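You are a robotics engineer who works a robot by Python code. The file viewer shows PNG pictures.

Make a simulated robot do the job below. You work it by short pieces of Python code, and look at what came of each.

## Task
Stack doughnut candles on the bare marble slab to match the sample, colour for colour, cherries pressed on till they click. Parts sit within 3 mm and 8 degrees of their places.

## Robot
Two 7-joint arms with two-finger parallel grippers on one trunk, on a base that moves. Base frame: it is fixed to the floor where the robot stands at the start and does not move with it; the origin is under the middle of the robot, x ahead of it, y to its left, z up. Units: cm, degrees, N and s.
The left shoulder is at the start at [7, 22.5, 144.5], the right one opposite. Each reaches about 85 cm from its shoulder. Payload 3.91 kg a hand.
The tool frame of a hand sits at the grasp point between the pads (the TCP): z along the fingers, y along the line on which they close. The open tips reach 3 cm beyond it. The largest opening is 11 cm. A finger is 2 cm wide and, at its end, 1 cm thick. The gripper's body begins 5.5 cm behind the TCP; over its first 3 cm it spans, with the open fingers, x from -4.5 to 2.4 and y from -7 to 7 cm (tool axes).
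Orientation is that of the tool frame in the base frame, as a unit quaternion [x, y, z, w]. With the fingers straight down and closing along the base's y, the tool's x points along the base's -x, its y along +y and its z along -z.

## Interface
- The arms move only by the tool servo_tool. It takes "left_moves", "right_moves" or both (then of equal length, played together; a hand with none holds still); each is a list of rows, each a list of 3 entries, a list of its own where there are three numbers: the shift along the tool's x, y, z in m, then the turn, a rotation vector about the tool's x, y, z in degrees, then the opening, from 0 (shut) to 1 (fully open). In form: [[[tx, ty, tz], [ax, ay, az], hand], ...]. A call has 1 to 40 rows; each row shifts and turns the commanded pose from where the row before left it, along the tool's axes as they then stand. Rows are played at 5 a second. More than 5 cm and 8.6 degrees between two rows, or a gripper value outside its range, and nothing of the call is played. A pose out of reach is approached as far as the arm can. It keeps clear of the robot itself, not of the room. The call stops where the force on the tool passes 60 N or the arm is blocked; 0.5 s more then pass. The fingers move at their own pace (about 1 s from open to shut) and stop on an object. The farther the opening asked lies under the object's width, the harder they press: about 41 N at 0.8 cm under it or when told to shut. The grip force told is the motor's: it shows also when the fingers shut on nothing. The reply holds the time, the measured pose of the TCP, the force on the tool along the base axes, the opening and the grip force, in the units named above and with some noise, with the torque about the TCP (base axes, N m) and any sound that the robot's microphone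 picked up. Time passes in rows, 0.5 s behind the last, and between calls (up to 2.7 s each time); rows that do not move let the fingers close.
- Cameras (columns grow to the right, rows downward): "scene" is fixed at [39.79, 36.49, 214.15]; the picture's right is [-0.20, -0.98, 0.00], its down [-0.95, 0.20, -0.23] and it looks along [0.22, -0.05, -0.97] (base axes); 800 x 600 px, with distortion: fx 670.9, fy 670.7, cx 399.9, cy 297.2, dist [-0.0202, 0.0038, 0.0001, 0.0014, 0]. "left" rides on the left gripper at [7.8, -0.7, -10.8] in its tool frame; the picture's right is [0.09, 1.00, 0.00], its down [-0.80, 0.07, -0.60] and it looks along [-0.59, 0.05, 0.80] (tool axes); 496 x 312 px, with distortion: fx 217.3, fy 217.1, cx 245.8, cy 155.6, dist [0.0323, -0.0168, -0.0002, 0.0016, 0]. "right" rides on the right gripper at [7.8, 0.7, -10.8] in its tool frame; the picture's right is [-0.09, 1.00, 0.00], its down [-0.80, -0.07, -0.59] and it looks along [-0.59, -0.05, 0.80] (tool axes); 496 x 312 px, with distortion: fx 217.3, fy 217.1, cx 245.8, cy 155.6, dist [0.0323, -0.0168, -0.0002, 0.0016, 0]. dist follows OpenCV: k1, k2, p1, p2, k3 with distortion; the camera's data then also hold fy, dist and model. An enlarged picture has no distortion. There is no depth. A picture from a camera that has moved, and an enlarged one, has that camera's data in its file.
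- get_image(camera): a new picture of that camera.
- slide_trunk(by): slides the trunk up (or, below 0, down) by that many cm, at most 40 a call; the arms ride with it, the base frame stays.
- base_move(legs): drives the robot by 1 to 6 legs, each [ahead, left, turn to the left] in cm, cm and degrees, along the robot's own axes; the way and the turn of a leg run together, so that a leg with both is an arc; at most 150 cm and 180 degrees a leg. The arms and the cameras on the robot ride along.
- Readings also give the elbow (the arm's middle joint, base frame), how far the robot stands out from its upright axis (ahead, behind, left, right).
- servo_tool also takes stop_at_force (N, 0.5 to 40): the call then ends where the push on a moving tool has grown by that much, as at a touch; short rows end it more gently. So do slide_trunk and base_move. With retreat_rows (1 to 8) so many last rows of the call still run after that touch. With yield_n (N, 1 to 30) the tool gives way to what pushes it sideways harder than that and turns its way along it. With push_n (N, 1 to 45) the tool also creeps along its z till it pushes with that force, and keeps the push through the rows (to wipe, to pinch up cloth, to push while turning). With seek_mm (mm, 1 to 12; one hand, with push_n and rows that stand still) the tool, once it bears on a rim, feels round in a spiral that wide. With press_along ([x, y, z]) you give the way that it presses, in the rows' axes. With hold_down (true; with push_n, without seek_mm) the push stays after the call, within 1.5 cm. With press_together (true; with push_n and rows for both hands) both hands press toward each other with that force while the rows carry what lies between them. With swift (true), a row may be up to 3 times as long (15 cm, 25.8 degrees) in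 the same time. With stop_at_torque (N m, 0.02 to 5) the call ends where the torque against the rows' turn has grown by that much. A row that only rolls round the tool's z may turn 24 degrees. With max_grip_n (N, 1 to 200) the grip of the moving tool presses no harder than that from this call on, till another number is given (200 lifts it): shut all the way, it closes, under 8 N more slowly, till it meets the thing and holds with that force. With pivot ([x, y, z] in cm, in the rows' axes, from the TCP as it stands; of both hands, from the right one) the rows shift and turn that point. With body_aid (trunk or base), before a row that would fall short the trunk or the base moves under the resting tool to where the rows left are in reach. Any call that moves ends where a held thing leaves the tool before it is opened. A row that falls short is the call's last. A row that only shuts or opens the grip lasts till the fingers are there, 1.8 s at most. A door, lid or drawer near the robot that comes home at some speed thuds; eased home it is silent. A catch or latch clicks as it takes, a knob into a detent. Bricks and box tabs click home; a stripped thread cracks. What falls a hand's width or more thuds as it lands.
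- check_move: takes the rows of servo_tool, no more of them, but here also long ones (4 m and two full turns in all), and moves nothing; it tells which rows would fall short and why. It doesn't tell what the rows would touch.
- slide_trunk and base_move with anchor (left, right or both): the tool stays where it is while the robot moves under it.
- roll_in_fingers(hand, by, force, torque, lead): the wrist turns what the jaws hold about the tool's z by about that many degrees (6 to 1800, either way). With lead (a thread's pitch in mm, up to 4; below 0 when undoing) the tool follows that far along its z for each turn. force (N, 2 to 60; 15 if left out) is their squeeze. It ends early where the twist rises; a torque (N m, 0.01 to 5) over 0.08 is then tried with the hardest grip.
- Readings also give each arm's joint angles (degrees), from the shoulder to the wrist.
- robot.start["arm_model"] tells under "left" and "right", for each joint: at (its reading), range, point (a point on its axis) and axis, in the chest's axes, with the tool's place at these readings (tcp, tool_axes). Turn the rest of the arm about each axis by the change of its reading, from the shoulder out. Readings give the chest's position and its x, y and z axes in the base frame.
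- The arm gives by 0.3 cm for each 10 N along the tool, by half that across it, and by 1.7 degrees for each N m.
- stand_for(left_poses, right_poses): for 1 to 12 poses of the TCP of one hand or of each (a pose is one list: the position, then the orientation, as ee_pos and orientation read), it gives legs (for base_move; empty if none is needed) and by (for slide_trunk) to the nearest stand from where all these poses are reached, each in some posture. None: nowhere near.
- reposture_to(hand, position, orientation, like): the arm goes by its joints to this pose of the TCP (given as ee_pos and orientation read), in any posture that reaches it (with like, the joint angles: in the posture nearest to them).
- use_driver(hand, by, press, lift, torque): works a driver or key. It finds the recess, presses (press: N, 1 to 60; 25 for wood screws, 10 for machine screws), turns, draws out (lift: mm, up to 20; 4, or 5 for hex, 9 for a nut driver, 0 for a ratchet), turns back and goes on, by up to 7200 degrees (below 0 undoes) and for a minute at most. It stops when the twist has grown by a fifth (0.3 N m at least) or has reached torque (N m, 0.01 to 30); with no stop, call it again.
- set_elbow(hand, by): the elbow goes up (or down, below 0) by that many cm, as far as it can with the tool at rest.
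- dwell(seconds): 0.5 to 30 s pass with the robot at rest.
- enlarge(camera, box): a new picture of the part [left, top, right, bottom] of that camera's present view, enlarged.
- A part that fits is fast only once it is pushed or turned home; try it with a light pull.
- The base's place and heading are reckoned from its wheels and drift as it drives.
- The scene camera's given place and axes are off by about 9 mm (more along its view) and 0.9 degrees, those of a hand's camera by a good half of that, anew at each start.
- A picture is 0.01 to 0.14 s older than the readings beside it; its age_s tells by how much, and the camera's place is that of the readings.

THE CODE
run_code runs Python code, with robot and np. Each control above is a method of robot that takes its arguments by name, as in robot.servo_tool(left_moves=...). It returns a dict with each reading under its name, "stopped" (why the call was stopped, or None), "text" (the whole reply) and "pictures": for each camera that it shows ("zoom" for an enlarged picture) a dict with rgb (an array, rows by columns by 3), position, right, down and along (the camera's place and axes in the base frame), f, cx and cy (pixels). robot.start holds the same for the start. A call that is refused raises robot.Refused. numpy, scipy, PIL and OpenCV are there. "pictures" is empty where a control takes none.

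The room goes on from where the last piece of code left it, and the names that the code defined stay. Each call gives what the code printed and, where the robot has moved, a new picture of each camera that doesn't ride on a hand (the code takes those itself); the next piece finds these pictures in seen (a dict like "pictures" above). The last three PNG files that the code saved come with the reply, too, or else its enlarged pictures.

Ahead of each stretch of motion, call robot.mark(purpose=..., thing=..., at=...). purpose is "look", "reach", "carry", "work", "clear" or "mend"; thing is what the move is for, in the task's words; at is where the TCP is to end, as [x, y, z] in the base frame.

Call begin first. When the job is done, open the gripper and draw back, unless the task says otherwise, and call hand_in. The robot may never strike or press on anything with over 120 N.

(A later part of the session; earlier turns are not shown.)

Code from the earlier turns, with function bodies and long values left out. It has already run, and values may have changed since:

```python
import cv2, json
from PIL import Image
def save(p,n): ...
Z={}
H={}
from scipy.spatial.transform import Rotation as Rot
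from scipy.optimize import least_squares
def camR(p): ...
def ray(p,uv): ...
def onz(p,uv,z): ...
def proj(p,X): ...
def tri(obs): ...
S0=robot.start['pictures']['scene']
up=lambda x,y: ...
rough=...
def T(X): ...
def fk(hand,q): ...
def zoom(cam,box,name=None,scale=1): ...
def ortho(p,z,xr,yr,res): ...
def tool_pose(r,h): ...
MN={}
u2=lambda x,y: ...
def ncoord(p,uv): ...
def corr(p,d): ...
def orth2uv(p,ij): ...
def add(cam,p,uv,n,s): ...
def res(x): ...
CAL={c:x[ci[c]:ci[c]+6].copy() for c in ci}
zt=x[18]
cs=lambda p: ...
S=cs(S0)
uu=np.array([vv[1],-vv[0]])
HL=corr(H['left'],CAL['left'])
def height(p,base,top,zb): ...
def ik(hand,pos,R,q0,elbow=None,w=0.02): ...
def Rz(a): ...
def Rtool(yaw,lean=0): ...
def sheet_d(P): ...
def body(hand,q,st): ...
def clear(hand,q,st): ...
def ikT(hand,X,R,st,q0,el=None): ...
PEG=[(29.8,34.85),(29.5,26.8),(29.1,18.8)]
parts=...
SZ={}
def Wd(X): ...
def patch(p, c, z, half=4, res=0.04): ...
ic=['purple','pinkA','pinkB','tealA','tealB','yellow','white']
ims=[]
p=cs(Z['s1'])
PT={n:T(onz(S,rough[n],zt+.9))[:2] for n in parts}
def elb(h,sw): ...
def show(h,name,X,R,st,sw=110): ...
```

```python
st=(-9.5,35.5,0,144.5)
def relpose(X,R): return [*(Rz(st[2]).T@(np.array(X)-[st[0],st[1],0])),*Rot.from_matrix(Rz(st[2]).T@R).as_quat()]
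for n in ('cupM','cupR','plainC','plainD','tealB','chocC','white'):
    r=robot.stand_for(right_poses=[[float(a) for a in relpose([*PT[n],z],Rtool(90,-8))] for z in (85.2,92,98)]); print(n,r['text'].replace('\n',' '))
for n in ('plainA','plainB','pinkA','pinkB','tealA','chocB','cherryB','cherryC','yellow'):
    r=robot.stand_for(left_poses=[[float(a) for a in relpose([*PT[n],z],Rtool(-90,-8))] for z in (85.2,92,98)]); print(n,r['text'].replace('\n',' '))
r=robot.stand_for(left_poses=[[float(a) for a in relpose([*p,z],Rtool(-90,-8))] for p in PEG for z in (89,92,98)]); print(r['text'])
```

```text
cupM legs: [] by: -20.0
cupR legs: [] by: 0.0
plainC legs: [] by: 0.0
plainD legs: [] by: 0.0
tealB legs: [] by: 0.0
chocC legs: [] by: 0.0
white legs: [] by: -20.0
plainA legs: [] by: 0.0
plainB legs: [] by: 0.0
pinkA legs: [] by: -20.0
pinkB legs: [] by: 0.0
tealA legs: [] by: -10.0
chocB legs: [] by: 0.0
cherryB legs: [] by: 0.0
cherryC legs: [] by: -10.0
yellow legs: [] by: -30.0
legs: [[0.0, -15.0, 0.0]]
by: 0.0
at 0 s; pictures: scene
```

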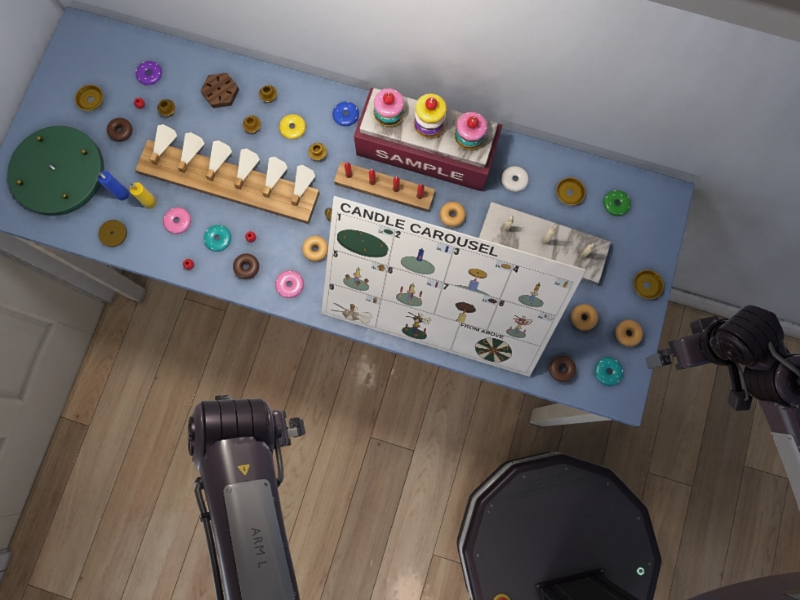

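```python
def row_between(p0,R0_,p1,R1,op):
    return [[float(a) for a in R0_.T@(np.asarray(p1)-p0)/100],[float(a) for a in np.degrees(Rot.from_matrix(R0_.T@R1).as_rotvec())],float(op)]
def chk(h,X,R):
    pr=relpose(X,R);p0,Rr=tool_pose(robot.start,h)
    r=robot.check_move(**{h+'_moves':[row_between(p0,Rr,np.array(pr[:3]),Rot.from_quat(pr[3:]).as_matrix(),1)]}); return r['text']
for n in ('cupM','white','chocC'): print(n,chk('right',[*PT[n],85.2],Rtool(90,-8)))
for n in ('yellow','pinkA','pinkB'): print(n,chk('left',[*PT[n],85.2],Rtool(-90,-8)))
for z in (89,97): print(chk('left',[*PEG[2],z],Rtool(-90,-8)))
print(chk('left',[*PEG[1],88],Rtool(-90,-8)))
```

```text
cupM every row is in reach
white every row is in reach
chocC every row is in reach
yellow left hand would fall short: row 1 (row 1: joint 1 at its end (1 is at the shoulder); short by 18.0 cm and 53.0 degrees; another posture of the arm reaches the last pose; with body_aid the robot looks for a place from which the rows are in reach)
pinkA left hand would fall short: row 1 (row 1: joint 1 at its end (1 is at the shoulder); short by 13.9 cm and 34.0 degrees; another posture of the arm reaches the last pose; with body_aid the robot looks for a place from which the rows are in reach)
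pinkB every row is in reach
left hand would fall short: row 1 (row 1: joint 1, 2 at its end (1 is at the shoulder); short by 42.9 cm and 50.0 degrees; the last pose is in reach with the trunk moved by -40.0 cm; with body_aid the robot looks for a place from which the rows are in reach)
left hand would fall short: row 1 (row 1: joint 1, 2 at its end (1 is at the shoulder); short by 37.2 cm and 44.0 degrees; the last pose is in reach with the trunk moved by -30.0 cm; with body_aid the robot looks for a place from which the rows are in reach)
left hand would fall short: row 1 (row 1: joint 1, 2 at its end (1 is at the shoulder); short by 37.3 cm and 48.0 degrees; the last pose is in reach with the trunk moved by -15.0 cm; with body_aid the robot looks for a place from which the rows are in reach)
at 0 s; pictures: scene
```

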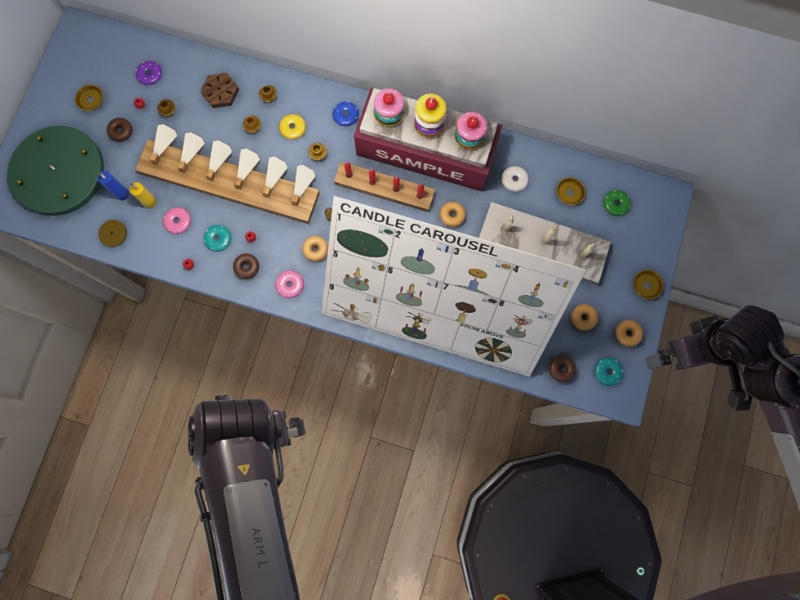

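```python
HEAD=np.degrees(np.arctan2(uu[1],uu[0]))
LOG=[]
def brief(r,h):
    print(h,'t',r['clock'],'stop',r['stopped'],'pos',r[h+'_ee_pos'],'q',r[h+'_orientation'],'w',r[h+'_width'],'gf',r[h+'_gripper_force'],'F',r[h+'_force'],'\n   j',r[h+'_joint angles'],'el',r[h+'_elbow'],'chest',r['chest position'],'base',r['robot x, y, heading'])
Xh=[PT['cupR'][0],PT['cupR'][1]-1.5,98]
qh,e=ikT('right',Xh,Rtool(90,-8),st,[50,25,-90,70,-55,-20,30],elb('right',112)); print(qh,e)
q0=np.array(robot.start['right_joint angles'])
for t in np.linspace(0,1,6):
    x,R,P,A=fk('right',q0+(qh-q0)*t); print(T(x+[0,0,144.5]),T(P[3]+[0,0,144.5]))
pr=relpose(Xh,Rtool(90,-8))
robot.mark(purpose='reach',thing='paper cup for the doughnut candle',at=[float(a) for a in pr[:3]])
r=robot.reposture_to(hand='right',position=[float(a) for a in pr[:3]],orientation=[float(a) for a in pr[3:]],like=[float(a) for a in qh]); LOG.append(r); brief(r,'right'); print(pr)
p=robot.get_image(camera='right')['pictures']['right']; H['r_a']=p; Image.fromarray(p['rgb']).resize((1488,936),Image.LANCZOS).save('right.png')
print(p['position'],p['age_s'])
```

```text
[  74.75   69.61 -112.95  103.99  -50.64   -6.7    30.45] 0.0039800197026052695
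[ 11.26   0.55 101.17] [-16.18 -21.7  114.52]
[ 16.14  12.07 108.77] [ -5.92 -23.98 115.86]
[ 14.75  16.97 110.05] [  2.8  -26.98 120.54]
[ 14.46  12.31 105.  ] [  8.56 -31.1  127.41]
[16.52 -0.92 99.66] [ 10.44 -36.34 134.73]
[ 15.71 -17.34  98.  ] [  8.39 -42.18 140.53]
right t 3.5 stop None pos [36.68, -32.19, 98.03] q [-0.704, 0.707, 0.05, 0.05] w 11.0 gf 0.1 F [0.5, -0.2, 0.2] 
   j [72.6, 71.6, -110.1, 105.3, -51.3, -7.3, 29.6] el [17.44, -50.57, 140.12] chest [0.56, 0.13, 144.3] base [0.11, -0.11, 0.1]
[np.float64(36.622849847150874), np.float64(-32.13244919851789), np.float64(98.0), np.float64(-0.7053843046066395), np.float64(0.7053843046066397), np.float64(0.04932527561613235), np.float64(0.04932527561613236)]
[ 35.95 -41.31 107.69] 0.037
at 4 s; pictures: scene, right.png
```

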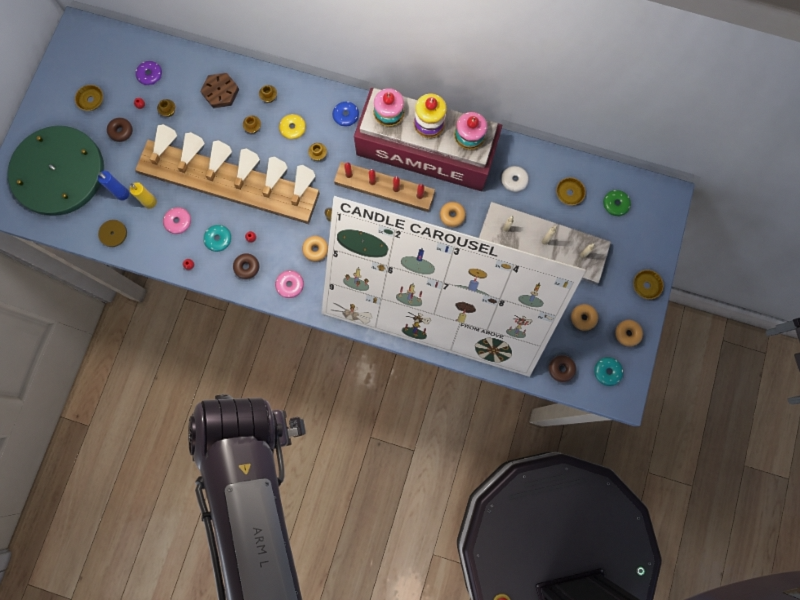

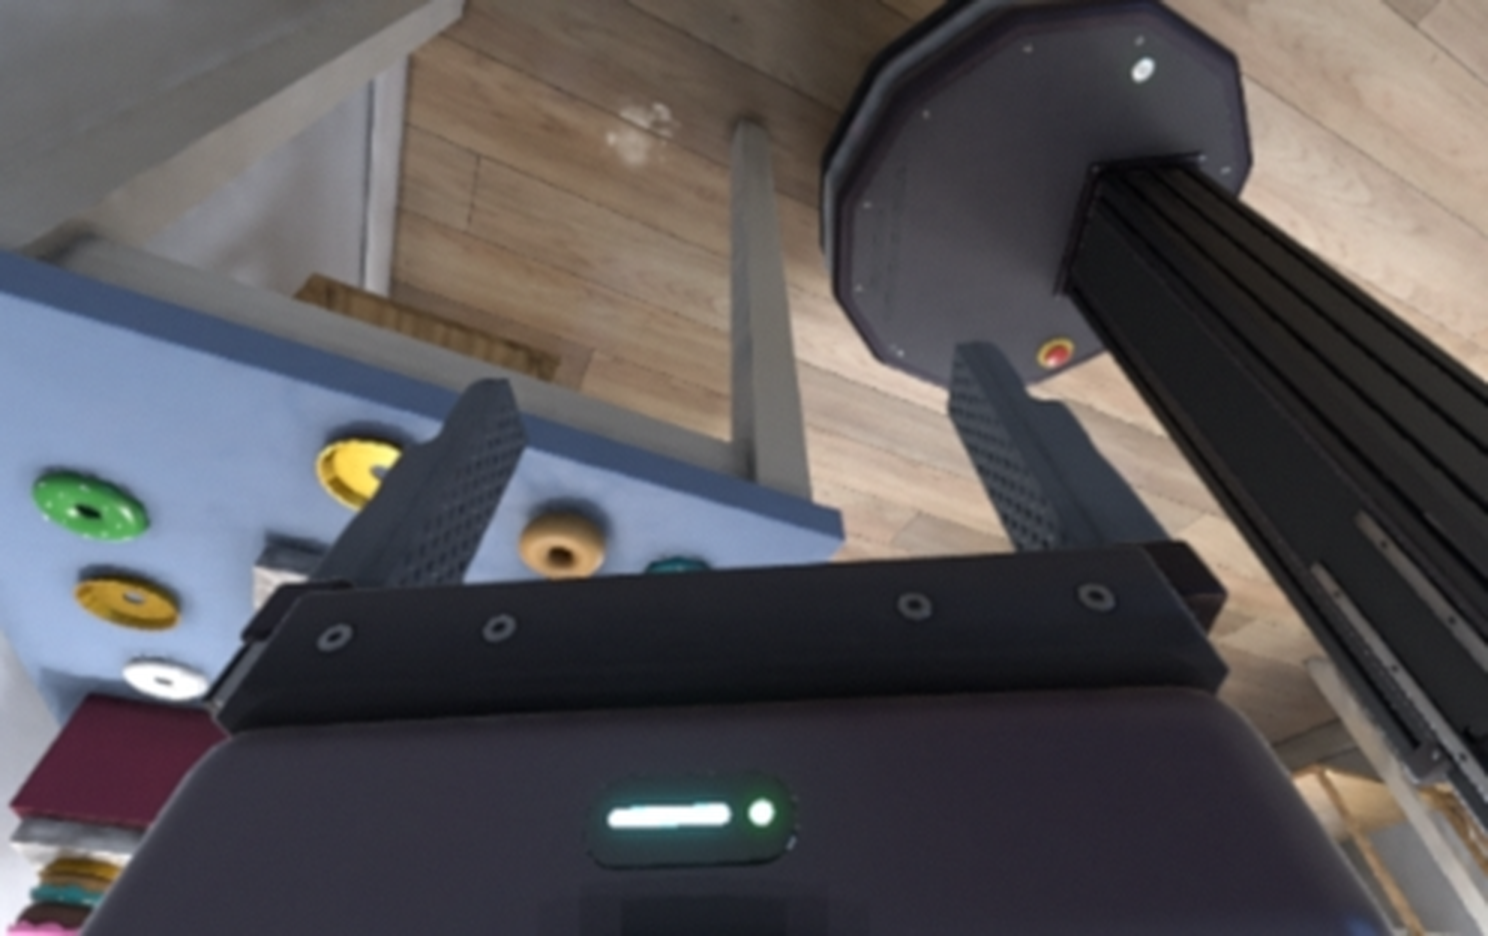

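```python
HRa=corr(H['r_a'],CAL['right'])
X,e=tri([(HL,up(285,188)),(HRa,up(558,358))]); print(T(X),e)
for z in (0,15,30,50,70): print(z,T(onz(HRa,up(558,358),z)),T(onz(HRa,up(315,275),z)))
print('leg',T(onz(HRa,up(735,125),0)),T(onz(HRa,up(765,125),0)),'corner',T(onz(HRa,up(843,540),82)))
print('col',[onz(HRa,up(*a),25) for a in ((1095,165),(1060,292),(1205,155))])
d=np.abs(seen['scene']['rgb'].astype(float)-S0['rgb']).mean(2); Image.fromarray(np.clip(d*6,0,255).astype(np.uint8)).save('diff.png')
zoom('right',[80,70,210,150],'r2',2)
zoom('right',[0,220,100,312],'r3',2)
```

```text
[20.32 26.06 39.71] [0.01, 0.01]
0 [20.74 56.44  0.  ] [64.06 56.41  0.  ]
15 [20.59 44.97 15.  ] [57.91 44.94 15.  ]
30 [20.43 33.5  30.  ] [51.75 33.47 30.  ]
50 [20.23 18.2  50.  ] [43.54 18.19 50.  ]
70 [20.02  2.91 70.  ] [35.33  2.9  70.  ]
leg [5.94 3.31 0.  ] [1.76 1.45 0.  ] corner [ 0.26  0.16 82.  ]
col [array([-5.76, -8.18, 25.  ]), array([-6.02,  9.04, 25.  ]), array([-18.6 ,  -8.08,  25.  ])]
at 4 s; pictures: diff.png, r2.png, r3.png
```

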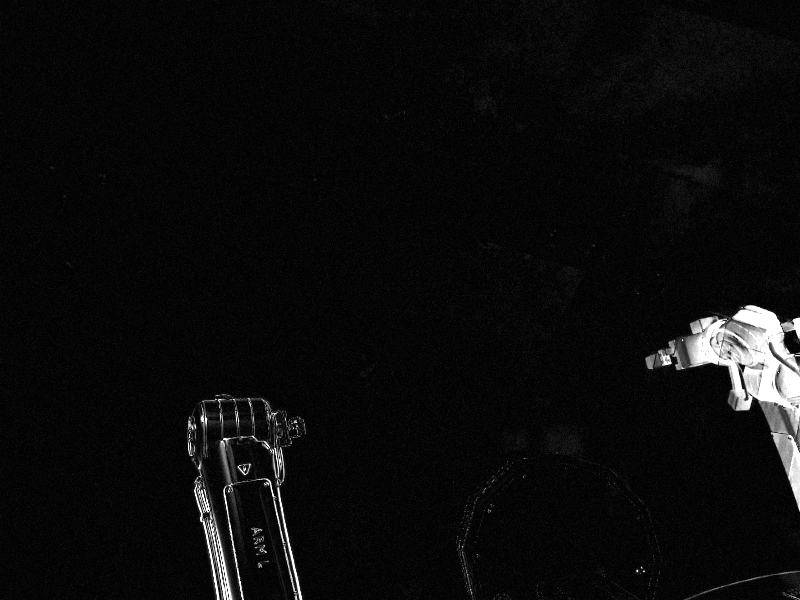

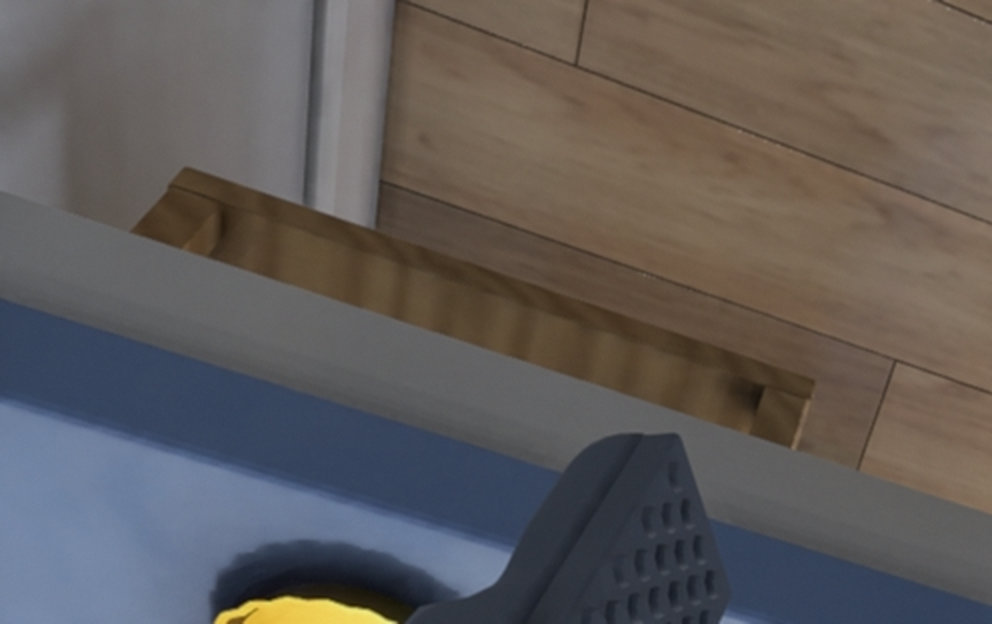

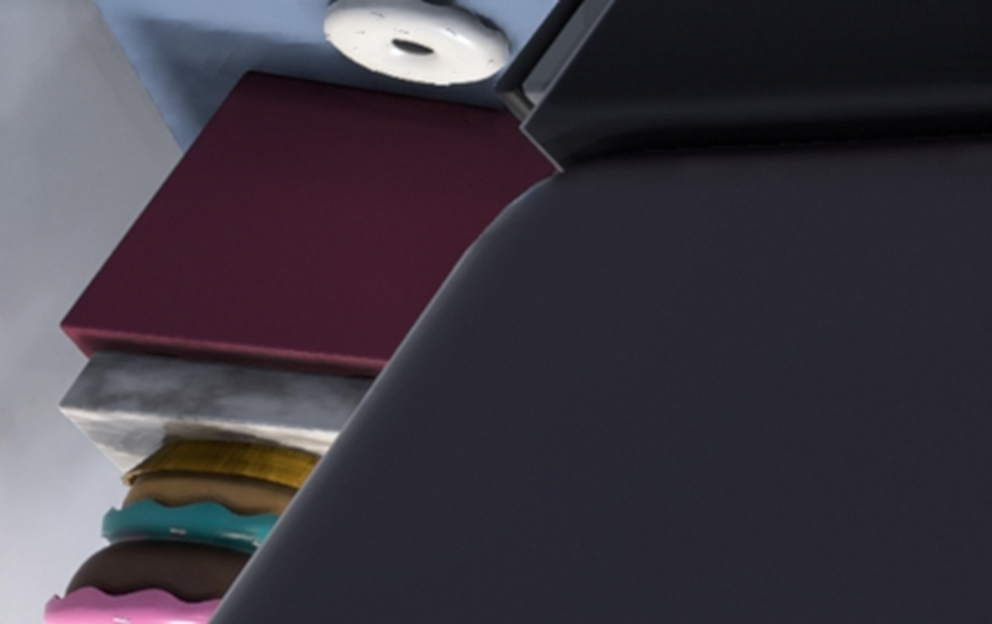

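```python
def leg_to(cur,goal):
    th=np.radians(goal[2]-cur[2]); d=Rz(-cur[2])[:2,:2]@(np.array(goal[:2])-cur[:2])
    k=np.sinc(th/2/np.pi); a=Rz(-np.degrees(th)/2)[:2,:2]@d/k
    return [float(a[0]),float(a[1]),float(np.degrees(th))]
def Wst(s): return np.r_[Wd([s[0],s[1],0])[:2],HEAD+s[2]]
cur=np.array(r['robot x, y, heading']); m1=Wst((-27.5,24.5,0)); m2=Wst((-10.5,35.2,0))
legs=[leg_to(cur,m1),leg_to(m1,m2)]; print(legs,m2)
robot.mark(purpose='reach',thing='paper cup for the doughnut candle',at=[float(a) for a in Wd([26.2,3,98])])
r=robot.base_move(legs=legs); LOG.append(r); brief(r,'right'); brief(r,'left'); print(r['text'][:300])
for c in ('right','left'):
    p=robot.get_image(camera=c)['pictures'][c]; H[c+'_b']=p; Image.fromarray(p['rgb']).resize((1488,936),Image.LANCZOS).save(c+'.png')
```

```text
[[12.271586305263146, 29.884143733677398, -29.264666633992594], [17.0, 10.700000000000005, 0.0]] [ 39.34  26.52 -29.16]
right t 7.8 stop None pos [55.94, -19.54, 97.93] q [-0.502, 0.862, 0.035, 0.06] w 11.0 gf 0.1 F [-0.3, -0.5, -0.4] 
   j [72.5, 71.4, -110.0, 105.3, -51.3, -7.5, 29.6] el [30.13, -25.98, 140.32] chest [40.29, 26.23, 144.32] base [39.44, 26.86, -29.5]
left t 7.8 stop None pos [105.08, 54.02, 113.63] q [0.255, 0.967, -0.001, -0.002] w 10.97 gf 0.0 F [-0.2, -0.3, -0.5] 
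   j [-42.8, 113.6, 13.2, 80.5, -60.6, 21.9, 97.9] el [78.76, 61.76, 151.9] chest [40.29, 26.23, 144.32] base [39.44, 26.86, -29.5]
clock: 7.8
left_ee_pos: [105.08, 54.02, 113.63]
left_orientation: [0.255, 0.967, -0.001, -0.002]
left_force: [-0.2, -0.3, -0.5]
left_moment: [0.0, -0.01, 0.02]
left_width: 10.97
left_gripper_force: 0.0
left_joint angles: [-42.8, 113.6, 13.2, 80.5, -60.6, 21.9, 97.9]
left_elbow: [78.76, 61.76, 151.9]
at 8 s; pictures: scene, right.png, left.png
```

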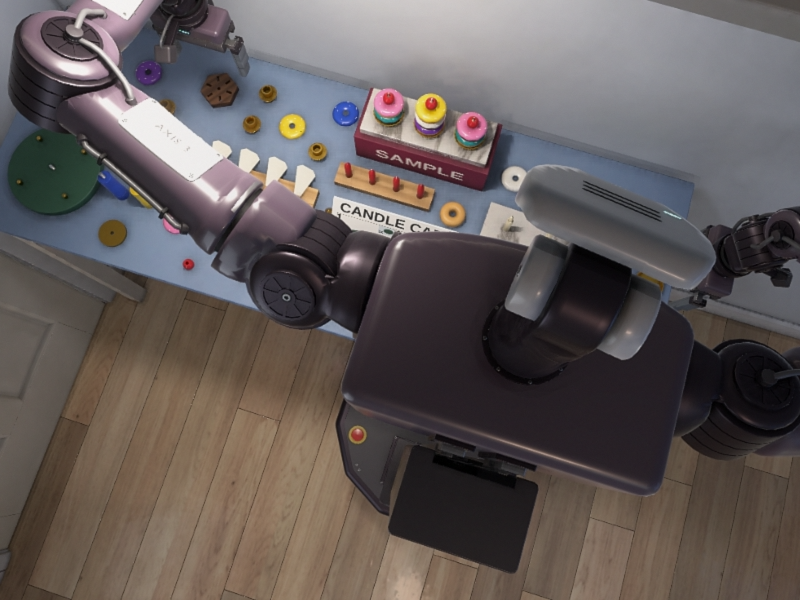

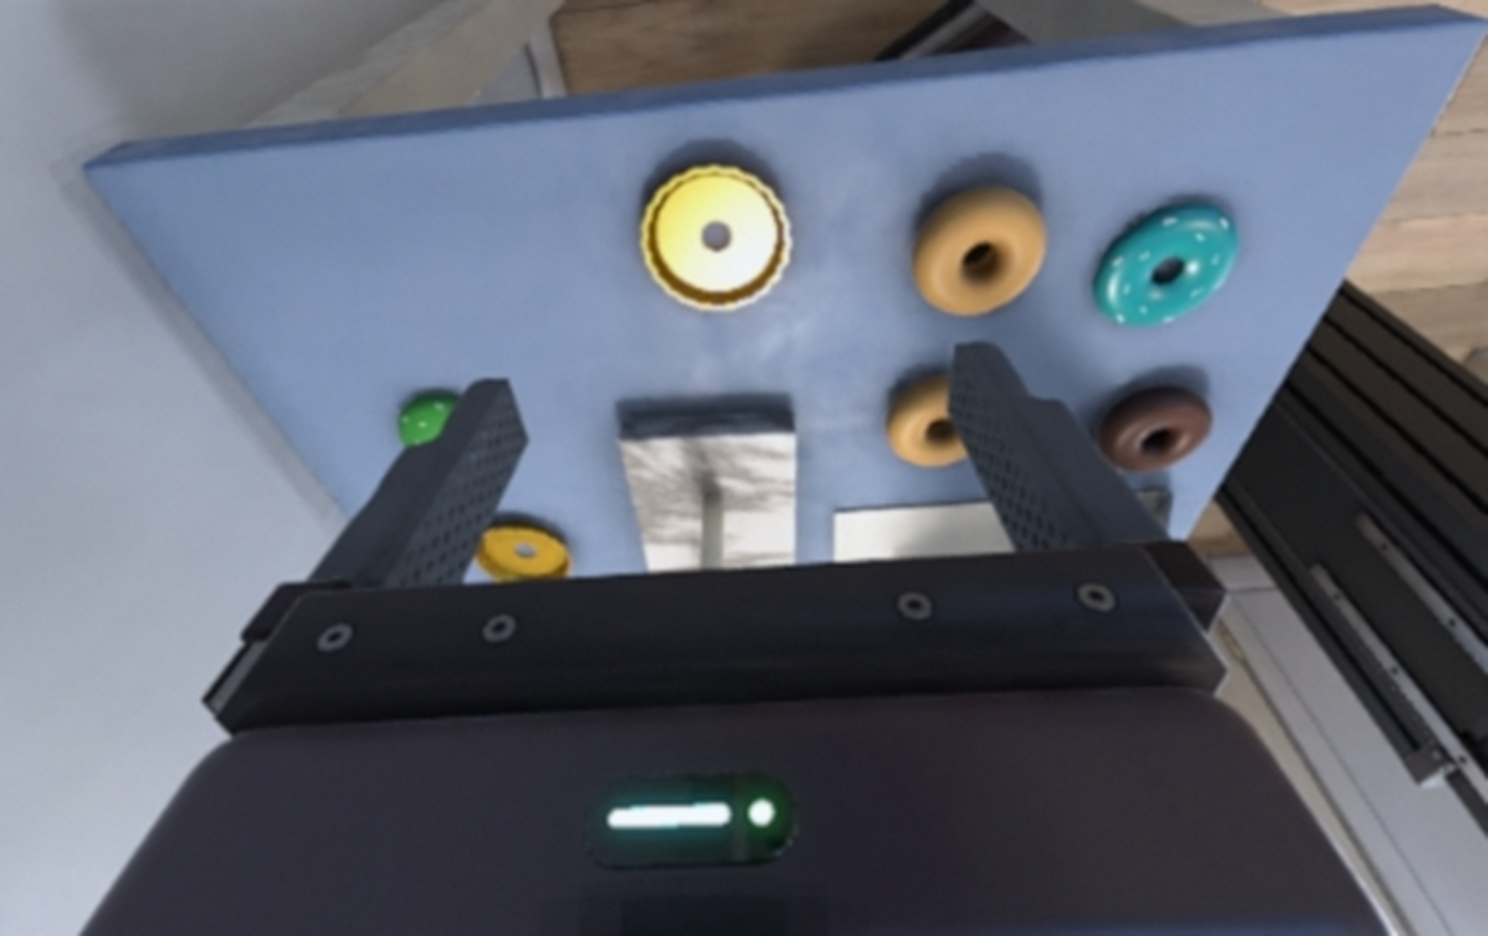

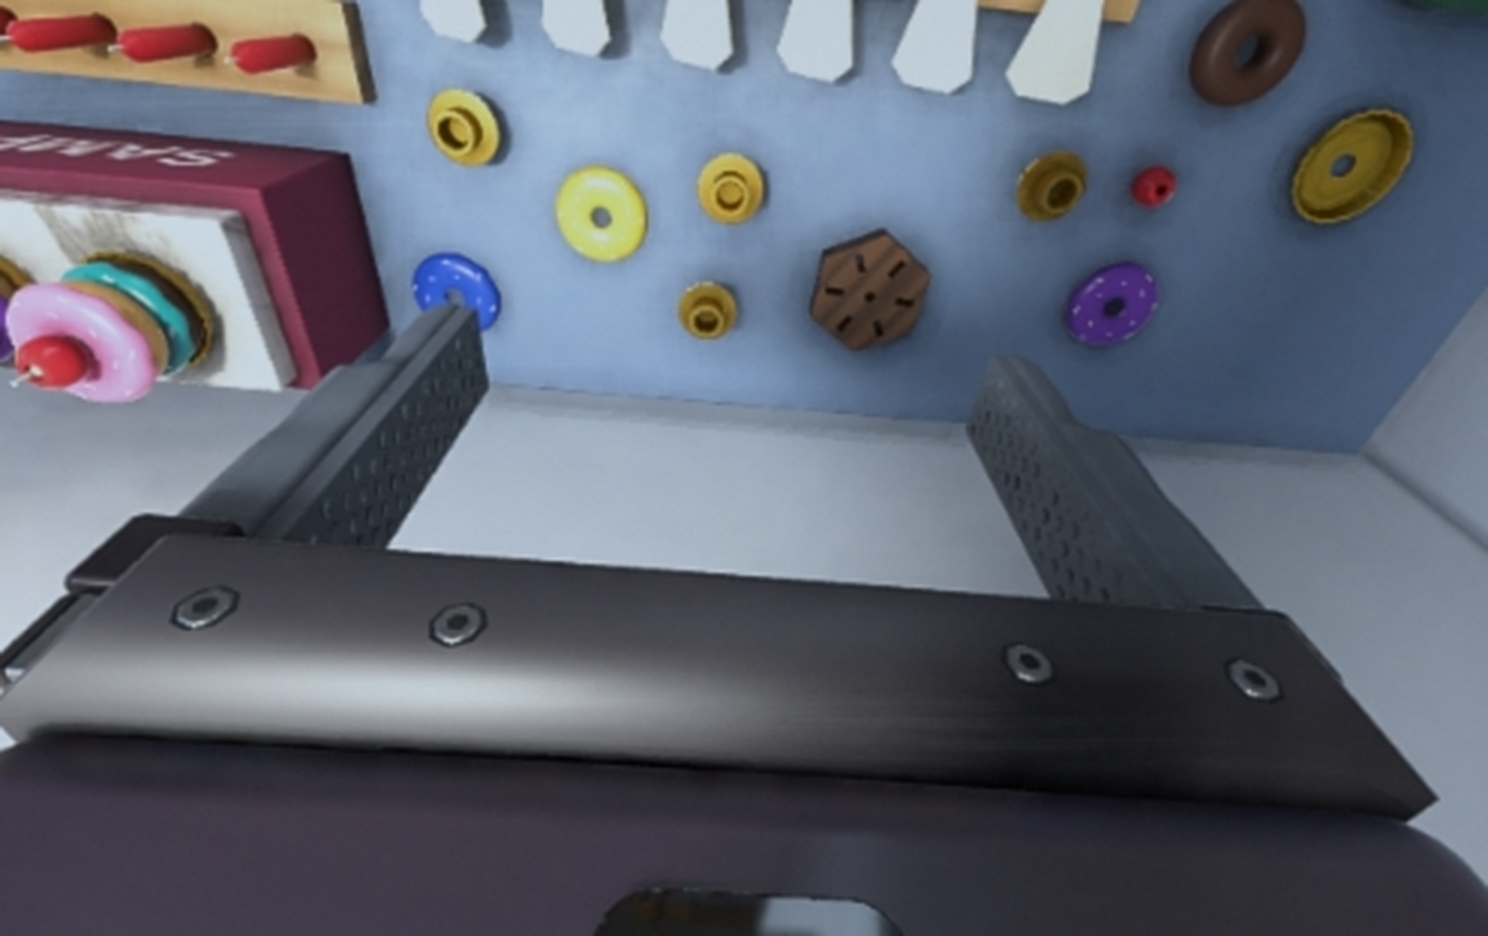

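```python
for h,key,rr in (('left','left',robot.start),('right','right',robot.start),('right','r_a',LOG[0]),('right','right_b',LOG[1]),('left','left_b',LOG[1])):
    t,R=tool_pose(rr,h); p=H[key]
    with np.printoptions(precision=3): print(key,R.T@(p['position']-t),np.degrees(Rot.from_matrix(MN[h][1].T@R.T@camR(p)).as_rotvec()),p['position'])
g=robot.get_image(camera='right'); print(g.keys(), g['text']); print(g['pictures']['right']['position'], seen['scene']['position'])
HZ={}
def hz(cam,c,w=48):
    x=min(max(c[0],w),496-w);y=min(max(c[1],w*.63),312-w*.63)
    return zoom(cam,[x-w,y-w*.63,x+w,y+w*.63])
for n,c in dict(cupR=(716,236),plainD=(980,252),tealB=(1167,265),chocC=(1156,428),plainC=(935,425),cupM=(525,552),slab=(708,480),cornerF=(110,160),cornerN=(1440,40)).items():
    HZ['rb_'+n]=hz('right',up(*c),56 if n=='slab' else 48)
for n,c in dict(yellow=(601,214),purple=(1112,304),cherryA=(1154,187),chocA=(1248,52),cupL=(1352,166),hex=(870,292)).items():
    HZ['lb_'+n]=hz('left',up(*c),44)
def sheet_of(ims,n,name):
    ims=list(ims)+[ims[0]*0]*((-len(ims))%n)
    Image.fromarray(np.vstack([np.hstack(ims[i:i+n]) for i in range(0,len(ims),n)])).save(name)
sheet_of([HZ[k]['rgb'] for k in HZ if k[0]=='r'],3,'rz.png'); sheet_of([HZ[k]['rgb'] for k in HZ if k[0]=='l'],3,'lz.png')
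```

```text
left [  7.802  -0.872 -10.863] [-0.  0.  0.] [ 35.45  55.46 124.59]
right [  7.761   0.554 -10.876] [-0. -0.  0.] [ 34.25 -13.32 111.79]
r_a [  7.669   0.694 -10.85 ] [ 0.05   0.196 -0.055] [ 35.95 -41.31 107.69]
right_b [  7.843   0.728 -10.892] [-0.027  0.136 -0.084] [ 50.73 -27.25 107.63]
left_b [  7.853  -0.761 -10.831] [ 0.033 -0.102  0.026] [ 97.92  57.24 124.49]
dict_keys(['stopped', 'text', 'taken', 'pictures']) taken
[ 50.73 -27.25 107.63] [ 39.79  36.49 214.15]
at 8 s; pictures: rz.png, lz.png
```

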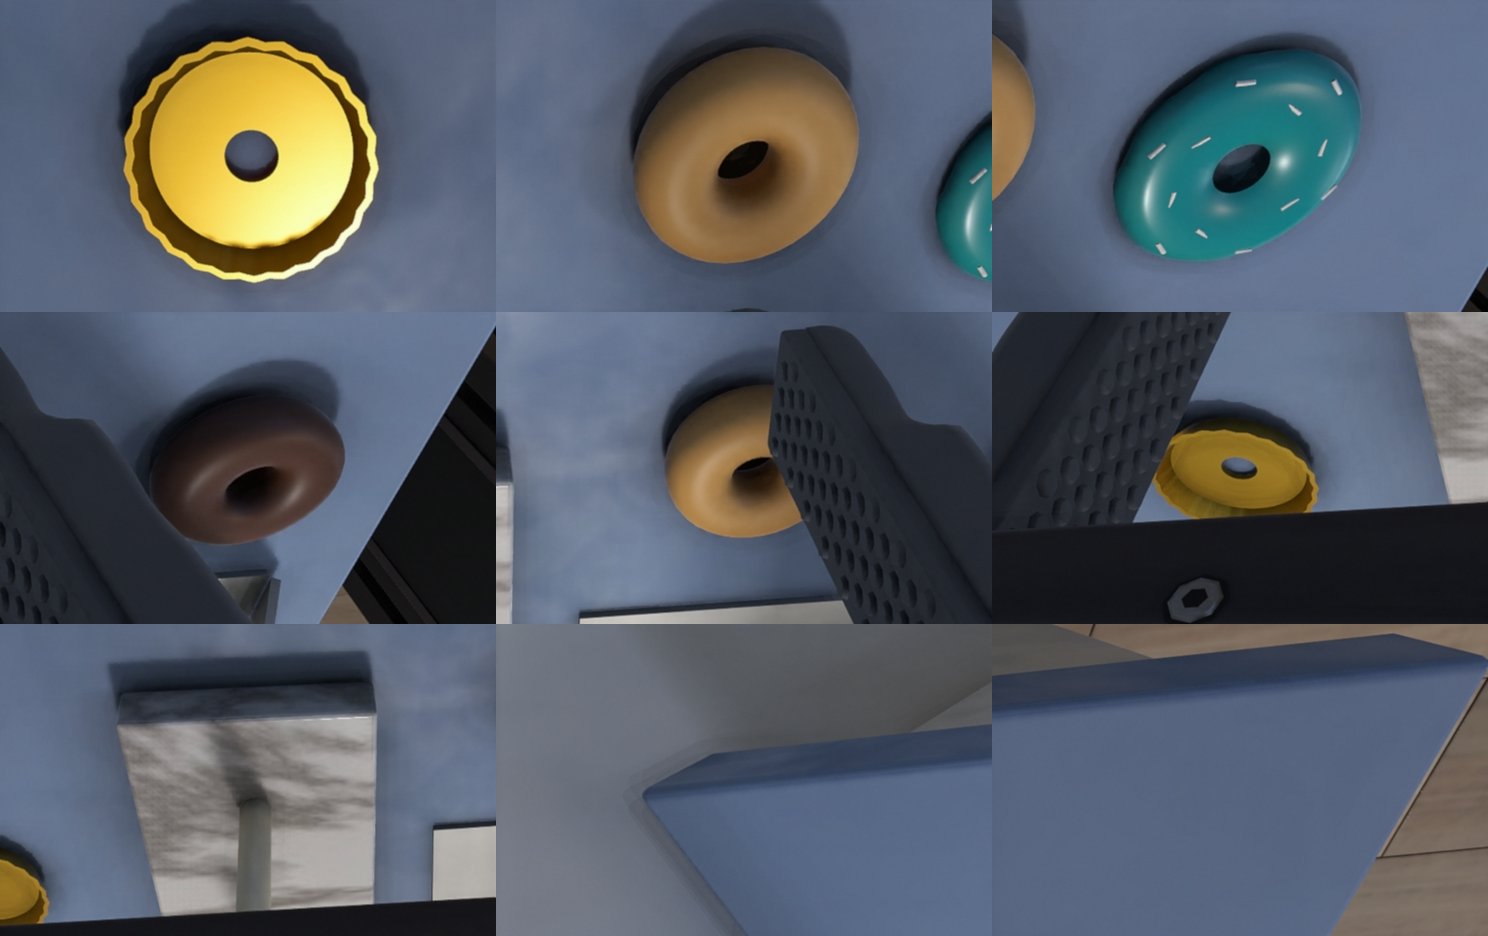

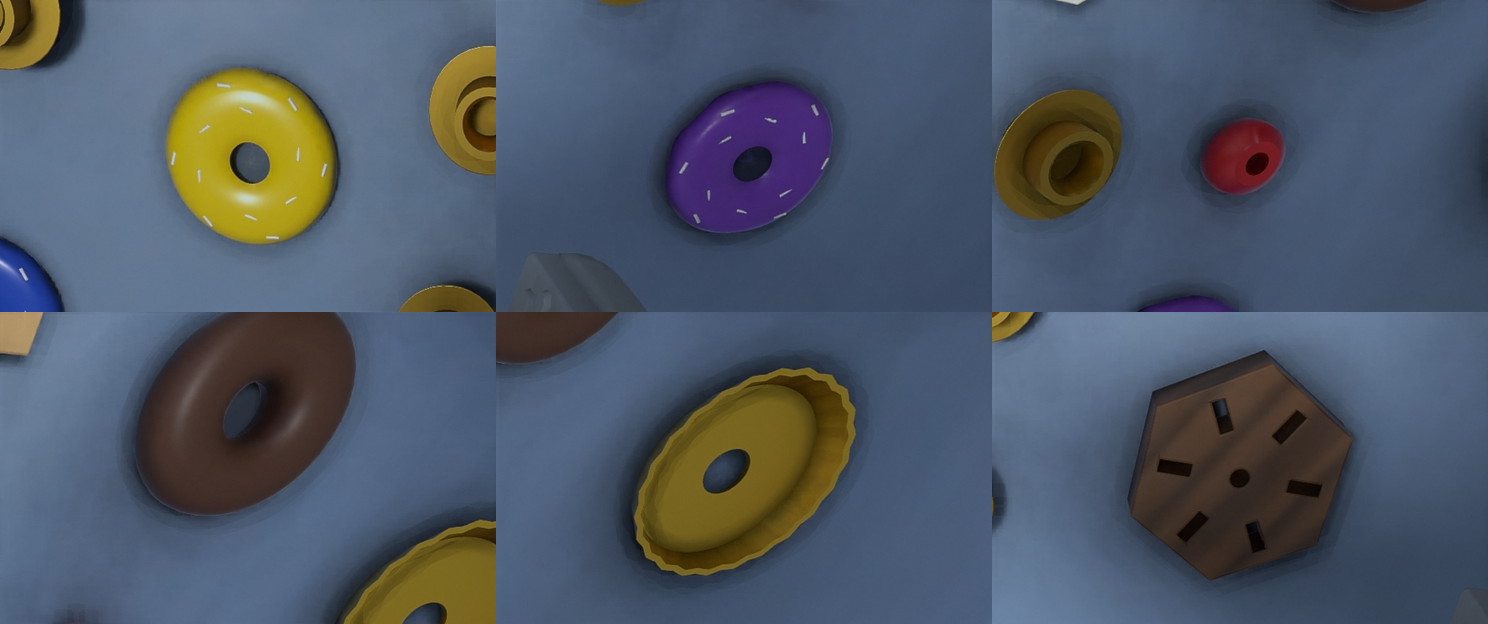

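```python
from scipy.ndimage import map_coordinates, gaussian_filter
from scipy.sparse import lil_matrix
# shapes: (R, a, b_up, b_down, hc)  support = R|Nxy| + hc Nz + sqrt(a^2|Nxy|^2+b^2 Nz^2)
SH=dict(d_R=1.65,d_a=1.0,d_b=1.0,i_R=1.7,i_a=1.1,i_b=.8,i_h=.3,i_bd=.2,ih_r=.66,ih_h=.6,c_r=3.0,c_h=1.2,ch_r=.66,ch_h=.1,k_a=1.15,k_b=1.15,k_h=1.0,kh_r=.35,kh_h=2.0)
SHs={k:.3 for k in SH}; SHs['ch_h']=.03; SHs['d_b']=.15
def shape(kind,s=None):
    s=s or SH
    return {'dough':(s['d_R'],s['d_a'],s['d_b'],s['d_b'],s['d_b']),'icing':(s['i_R'],s['i_a'],s['i_b'],s['i_bd'],s['i_h']),'ihole':(s['ih_r'],0,0,0,s['ih_h']),
      'cup':(s['c_r'],0,0,0,s['c_h']),'chole':(s['ch_r'],0,0,0,s['ch_h']),'cherry':(0,s['k_a'],s['k_b'],s['k_b'],s['k_h']),'khole':(s['kh_r'],0,0,0,s['kh_h'])}[kind]
def kinds(n):
    if n.startswith('cup'): return ['chole','cup']
    if n.startswith(('choc','plain')): return ['dough']
    if n.startswith('cherry'): return ['cherry','khole']
    return ['ihole','icing']
def supp(sh,N):
    R,a,bu,bd,hc=sh; m=np.hypot(N[:,0],N[:,1]); b=np.where(N[:,2]>0,bu,bd)
    return R*m+hc*N[:,2]+np.sqrt(a*a*m*m+b*b*N[:,2]**2+1e-12)
def outline(p,c,sh,n=72):
    ph=np.linspace(0,2*np.pi,n,endpoint=False); C=p['position']; N=np.c_[np.cos(ph),np.sin(ph),np.zeros(n)]
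    for _ in range(12): N[:,2]-=(supp(sh,N)+N@(c-C))/(c[2]+sh[4]-C[2])
    R,a,bu,bd,hc=sh; b=np.where(N[:,2]>0,bu,bd); s=np.sqrt(a*a+b*b*N[:,2]**2+1e-12)
    X=c+np.c_[N[:,:2]*(R+a*a/s)[:,None],hc+b*b*N[:,2]/s]
    uv=proj(p,X); Nc=N@camR(p); nn=Nc[:,:2]/np.linalg.norm(Nc[:,:2],axis=1,keepdims=True)
    return uv,nn
def edges(p,uv,nn,w,hole=False):
    im=p.setdefault('_f',None)
    if im is None: im=p['_f']=gaussian_filter(p['rgb'].astype(np.float32),(0.6,0.6,0))
    s=np.arange(-w-5,w+5.01,.5); P=uv[:,None]+nn[:,None]*s[None,:,None]
    ok=(P[...,0].min(1)>0)&(P[...,1].min(1)>0)&(P[...,0].max(1)<im.shape[1]-1)&(P[...,1].max(1)<im.shape[0]-1)
    V=np.stack([map_coordinates(im[...,k],[P[...,1],P[...,0]],order=1,mode='nearest') for k in range(3)],-1)
    Lg=np.log(V+12); lum=Lg.mean(-1,keepdims=True); F=np.concatenate([Lg-lum,.25*lum],-1)
    k=5; cum=np.cumsum(np.pad(F,((0,0),(1,0),(0,0))),1); idx=np.arange(10,len(s)-10)
    sc=np.linalg.norm((cum[:,idx]-cum[:,idx-k])-(cum[:,idx+k+1]-cum[:,idx+1]),axis=-1)/k
    j=idx[(sc*(1-.3*(s[idx]/w)**2)).argmax(1)]; out=np.zeros(len(uv)); st_=sc.max(1)
    for i in range(len(uv)):
        seg=V[i,j[i]-5:j[i]+6]; a=seg[:2].mean(0);b=seg[-2:].mean(0); d=b-a
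        f=np.clip((seg-a)@d/(d@d+1e-6),0,1); out[i]=s[j[i]]+2.75-.5*f.sum()
    return uv+nn*out[:,None],ok&(st_>.06)
def planes(p,E,nn):
    t=np.c_[-nn[:,1],nn[:,0]]; Ri=np.linalg.inv(camR(p)).T
    a=ray(p,E)@Ri;b=ray(p,E+t)@Ri; N=np.cross(a,b); N/=np.linalg.norm(N,axis=1,keepdims=True)
    return N*np.sign((N[:,:2]*nn).sum(1))[:,None]
def fit_part(p,c,ks,ws=(14,7,4,3),freez=False,keep=None):
    # p: corrected picture; c: guess of the bottom centre. returns centre, and per kind the edge planes in camera axes
    c=np.array(c,float); R=camR(p); dist=np.linalg.norm(c-p['position']); px=dist/p['f']
    for w in ws:
        D=[]
        for k in ks:
            uv,nn=outline(p,c,shape(k),48 if 'hole' in k else 96)
            ww=min(w,max(3,int(shape(k)[0]/px*.6))) if 'hole' in k else w
            E,ok=edges(p,uv,nn,ww)
            if keep is not None: ok&=keep(E)
            if ok.sum()>2: D.append((k,E[ok],planes(p,E[ok],nn[ok])))
        def f(x):
            cc=np.r_[x[:2],x[2] if freez else c[2]]
            return np.concatenate([(supp(shape(k),N@R.T)+N@R.T@(cc-p['position']))/px for k,E,N in D])
        s=least_squares(f,c if freez else c[:2],loss='cauchy',f_scale=max(1.,w/4)); c[:len(s.x)]=s.x
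    return c,D,s.fun
def overlay(p,c,D,sc=1):
    im=cv2.resize(p['rgb'],None,fx=sc,fy=sc,interpolation=cv2.INTER_CUBIC).copy()
    for k,E,N in D:
        uv,_=outline(p,c,shape(k),120); cv2.polylines(im,[np.round(((uv+.5)*sc-.5)*16).astype(np.int32)],True,(255,255,255),1,cv2.LINE_AA,4)
        for e in E: cv2.circle(im,tuple(np.round(((e+.5)*sc-.5)*16).astype(int)),18,(0,255,0),-1,cv2.LINE_AA,4)
    return im
PW={n:np.r_[onz(S,rough[n],zt+.9)[:2]] for n in parts}
ims=[];FEAT=[]
for n in parts:
    p=cs(SZ[n]); c,D,f=fit_part(p,np.r_[PW[n],zt],kinds(n),ws=(8,5,3,3)); PW[n]=c[:2]
    FEAT.append(dict(cam='scene',pose='S',stand=0,pic=SZ[n],part=n,D=D))
    u_=proj(p,c+[0,0,.8]).astype(int); ims.append(overlay(p,c,D,1)[u_[1]-125:u_[1]+125,u_[0]-125:u_[0]+125]); print(n,T(c),np.round(np.median(np.abs(f)),2),end=' | ')
sheet_of(ims,5,'fit.png')
```

```text
cupL [ 32.11 126.86  82.  ] 0.7 | cupM [41.65 24.4  82.  ] 0.86 | cupR [27.19  4.92 82.  ] 0.84 | chocA [ 27.23 117.9   82.  ] 0.38 | chocB [ 7.22 82.45 82.  ] 0.45 | chocC [ 5.97 17.14 82.  ] 1.2 | plainA [14.74 70.41 82.  ] 0.48 | plainB [29.77 46.09 82.  ] 0.66 | plainC [17.03 15.45 82.  ] 0.55 | plainD [16.56  6.33 82.  ] 0.48 | purple [ 41.56 117.29  82.  ] 0.59 | pinkA [12.27 99.42 82.  ] 0.4 | pinkB [ 6.44 73.15 82.  ] 0.36 | tealA [11.21 90.22 82.  ] 0.48 | tealB [ 8.19  8.23 82.  ] 0.5 | yellow [38.75 83.66 82.  ] 0.53 | white [41.22 35.93 82.  ] 0.58 | cherryA [ 34.05 116.12  82.  ] 1.1 | cherryB [13.25 83.62 82.  ] 0.62 | cherryC [ 4.25 93.61 82.  ] 0.75 |
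at 8 s; pictures: fit.png
```

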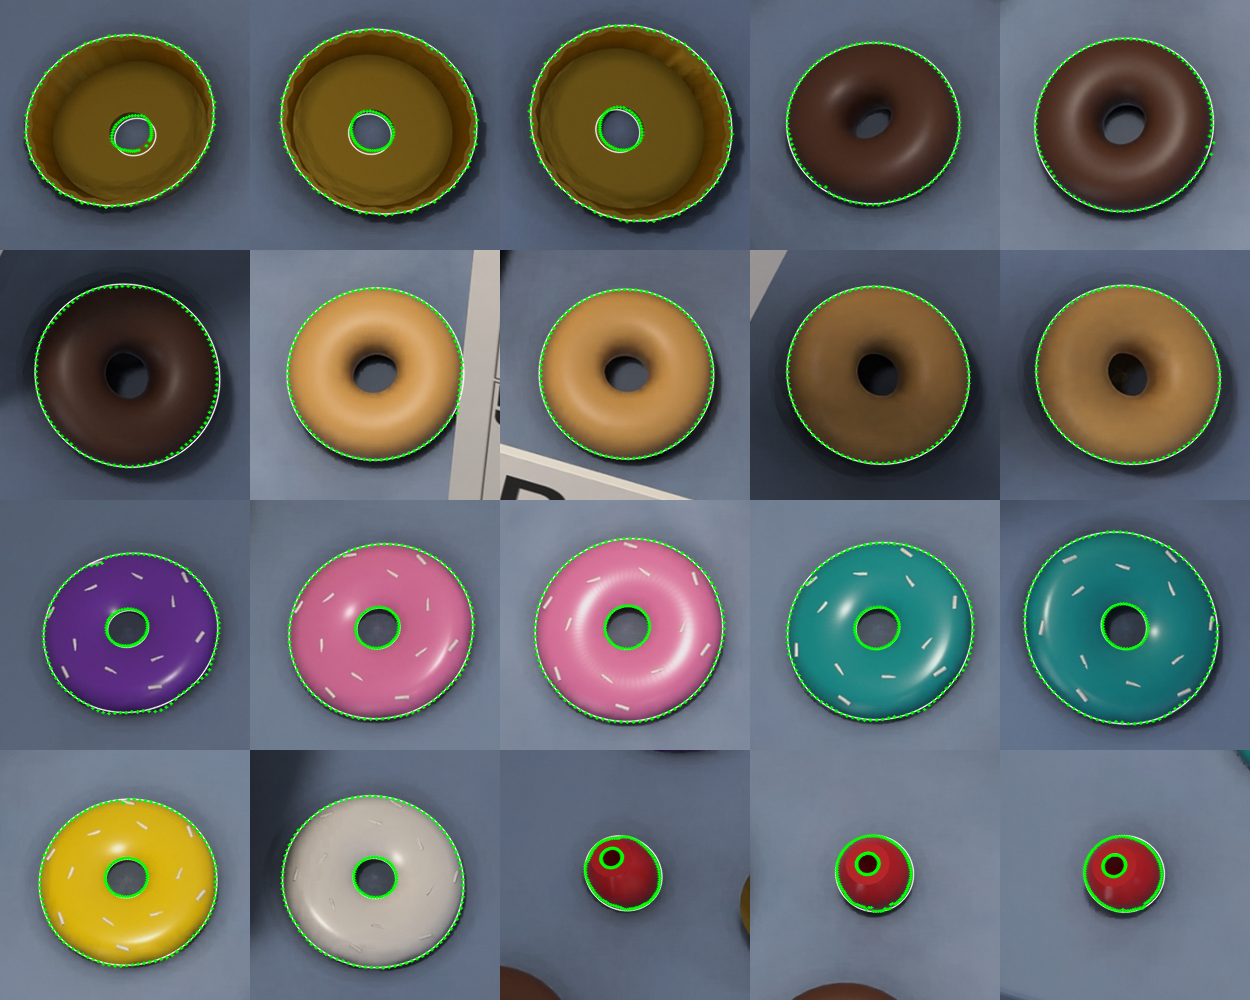

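```python
STAND={0:dict(base=np.zeros(3),e=np.zeros(3)),1:dict(base=np.array(LOG[1]['robot x, y, heading']),e=np.zeros(3))}
def to_world(p,k,e=None):
    e=STAND[k]['e'] if e is None else e; b=np.r_[STAND[k]['base'][:2],0]; R=Rz(e[2]); q=dict(p)
    q['position']=R@(p['position']-b)+b+[e[0],e[1],0]
    for a in ('right','down','along'): q[a]=R@p[a]
    return q
def wp(p,cam,k): 
    q=corr(p,CAL[cam]); return q if cam=='scene' else to_world(q,k)
def addfeat(cam,pose,k,pic,n,uv0=None,ws=(14,7,4,3),ks=None,keep=None,z=None,gate=3):
    p=wp(pic,cam,k); ks=ks or kinds(n); z=zt if z is None else z
    c0=np.r_[PW[n],z] if uv0 is None else np.r_[onz(p,uv0,z+shape(ks[0])[4])[:2],z]
    c,D,f=fit_part(p,c0,ks,ws=ws,freez=len(ks)>1 or ks[0]=='dough',keep=keep)
    D2=[];i=0
    for kk,E,N in D:
        g=np.abs(f[i:i+len(E)])<gate; i+=len(E)
        if g.sum()>5: D2.append((kk,E[g],N[g]))
    FEAT[:]=[F for F in FEAT if not(F['pose']==pose and F['part']==n)]
    FEAT.append(dict(cam=cam,pose=pose,stand=k,pic=pic,part=n,D=D2))
    return overlay(p,c,D2),c
ims=[]
for key,n,uv in [('rb_cupR','cupR',(251,155)),('rb_plainD','plainD',(246,157)),('rb_tealB','tealB',(249,168)),('rb_chocC','chocC',(248,158)),('rb_plainC','plainC',(258,150)),('rb_cupM','cupM',(247,156)),
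  ('lb_yellow','yellow',(250,162)),('lb_purple','purple',(256,163)),('lb_cherryA','cherryA',(251,156)),('lb_chocA','chocA',(246,98)),('lb_cupL','cupL',(230,159))]:
    im,c=addfeat('right' if key[0]=='r' else 'left',key[:2],1,HZ[key],n,uv,ws=(10,6,4,3)); ims.append(im); print(n,T(c),c[:2]-PW[n])
sheet_of(ims,3,'fit.png')
ims=[]
for pose,pic,n,uv in [('r0',H['right'],'tealB',(915,217)),('r0',H['right'],'chocC',(1117,256)),('r0',H['right'],'plainD',(793,361)),('r0',H['right'],'cupR',(687,493)),('ra',H['r_a'],'plainD',(563,548)),('ra',H['r_a'],'cupM',(135,598)),('ra',H['r_a'],'white',(166,681)),('l0',H['left'],'pinkB',(643,519))]:
    cam='right' if pose[0]=='r' else 'left'
    # upsample the plain picture for the fit
    q=dict(pic); q['rgb']=cv2.resize(pic['rgb'],None,fx=3,fy=3,interpolation=cv2.INTER_CUBIC); q['f']=pic['f']*3;q['fy']=pic['fy']*3;q['cx']=pic['cx']*3+1;q['cy']=pic['cy']*3+1
    im,c=addfeat(cam,pose,0,q,n,uv,ws=(6,4,3,3),ks=[kinds(n)[-1]] if 'cup' not in n else None); print(n,T(c),c[:2]-PW[n])
    ims.append(cv2.resize(cv2.getRectSubPix(im,(180,180),uv),None,fx=2,fy=2))
sheet_of(ims,4,'fit2.png')
```

```text
cupR [27.17  5.21 81.57] [0.12 0.26]
plainD [16.5   6.71 81.66] [0.14 0.36]
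tealB [ 8.13  8.61 81.48] [0.14 0.37]
chocC [ 5.64 17.84 81.3 ] [0.05 0.77]
plainC [17.05 15.49 82.03] [0.04 0.02]
cupM [42.87 27.22 79.81] [2.44 1.87]
yellow [38.88 83.25 81.02] [-0.08 -0.42]
purple [ 41.37 116.74  81.88] [-0.44 -0.39]
cherryA [ 34.43 117.25  79.05] [0.88 0.8 ]
chocA [ 27.09 117.36  81.63] [-0.38 -0.41]
cupL [ 31.97 126.14  81.91] [-0.47 -0.56]
tealB [ 8.29  8.16 82.  ] [ 0.05 -0.11]
chocC [ 6.19 17.87 80.59] [0.55 0.53]
plainD [16.64  6.42 81.63] [0.12 0.04]
cupR [29.45  5.5  78.73] [ 2.26 -0.6 ]
plainD [16.36  6.82 81.84] [0.07 0.52]
cupM [44.45 31.6  78.18] [5.96 4.92]
white [40.77 36.27 82.  ] [-0.23  0.51]
pinkB [ 6.27 72.98 82.  ] [-0.23 -0.06]
at 8 s; pictures: fit.png, fit2.png
```

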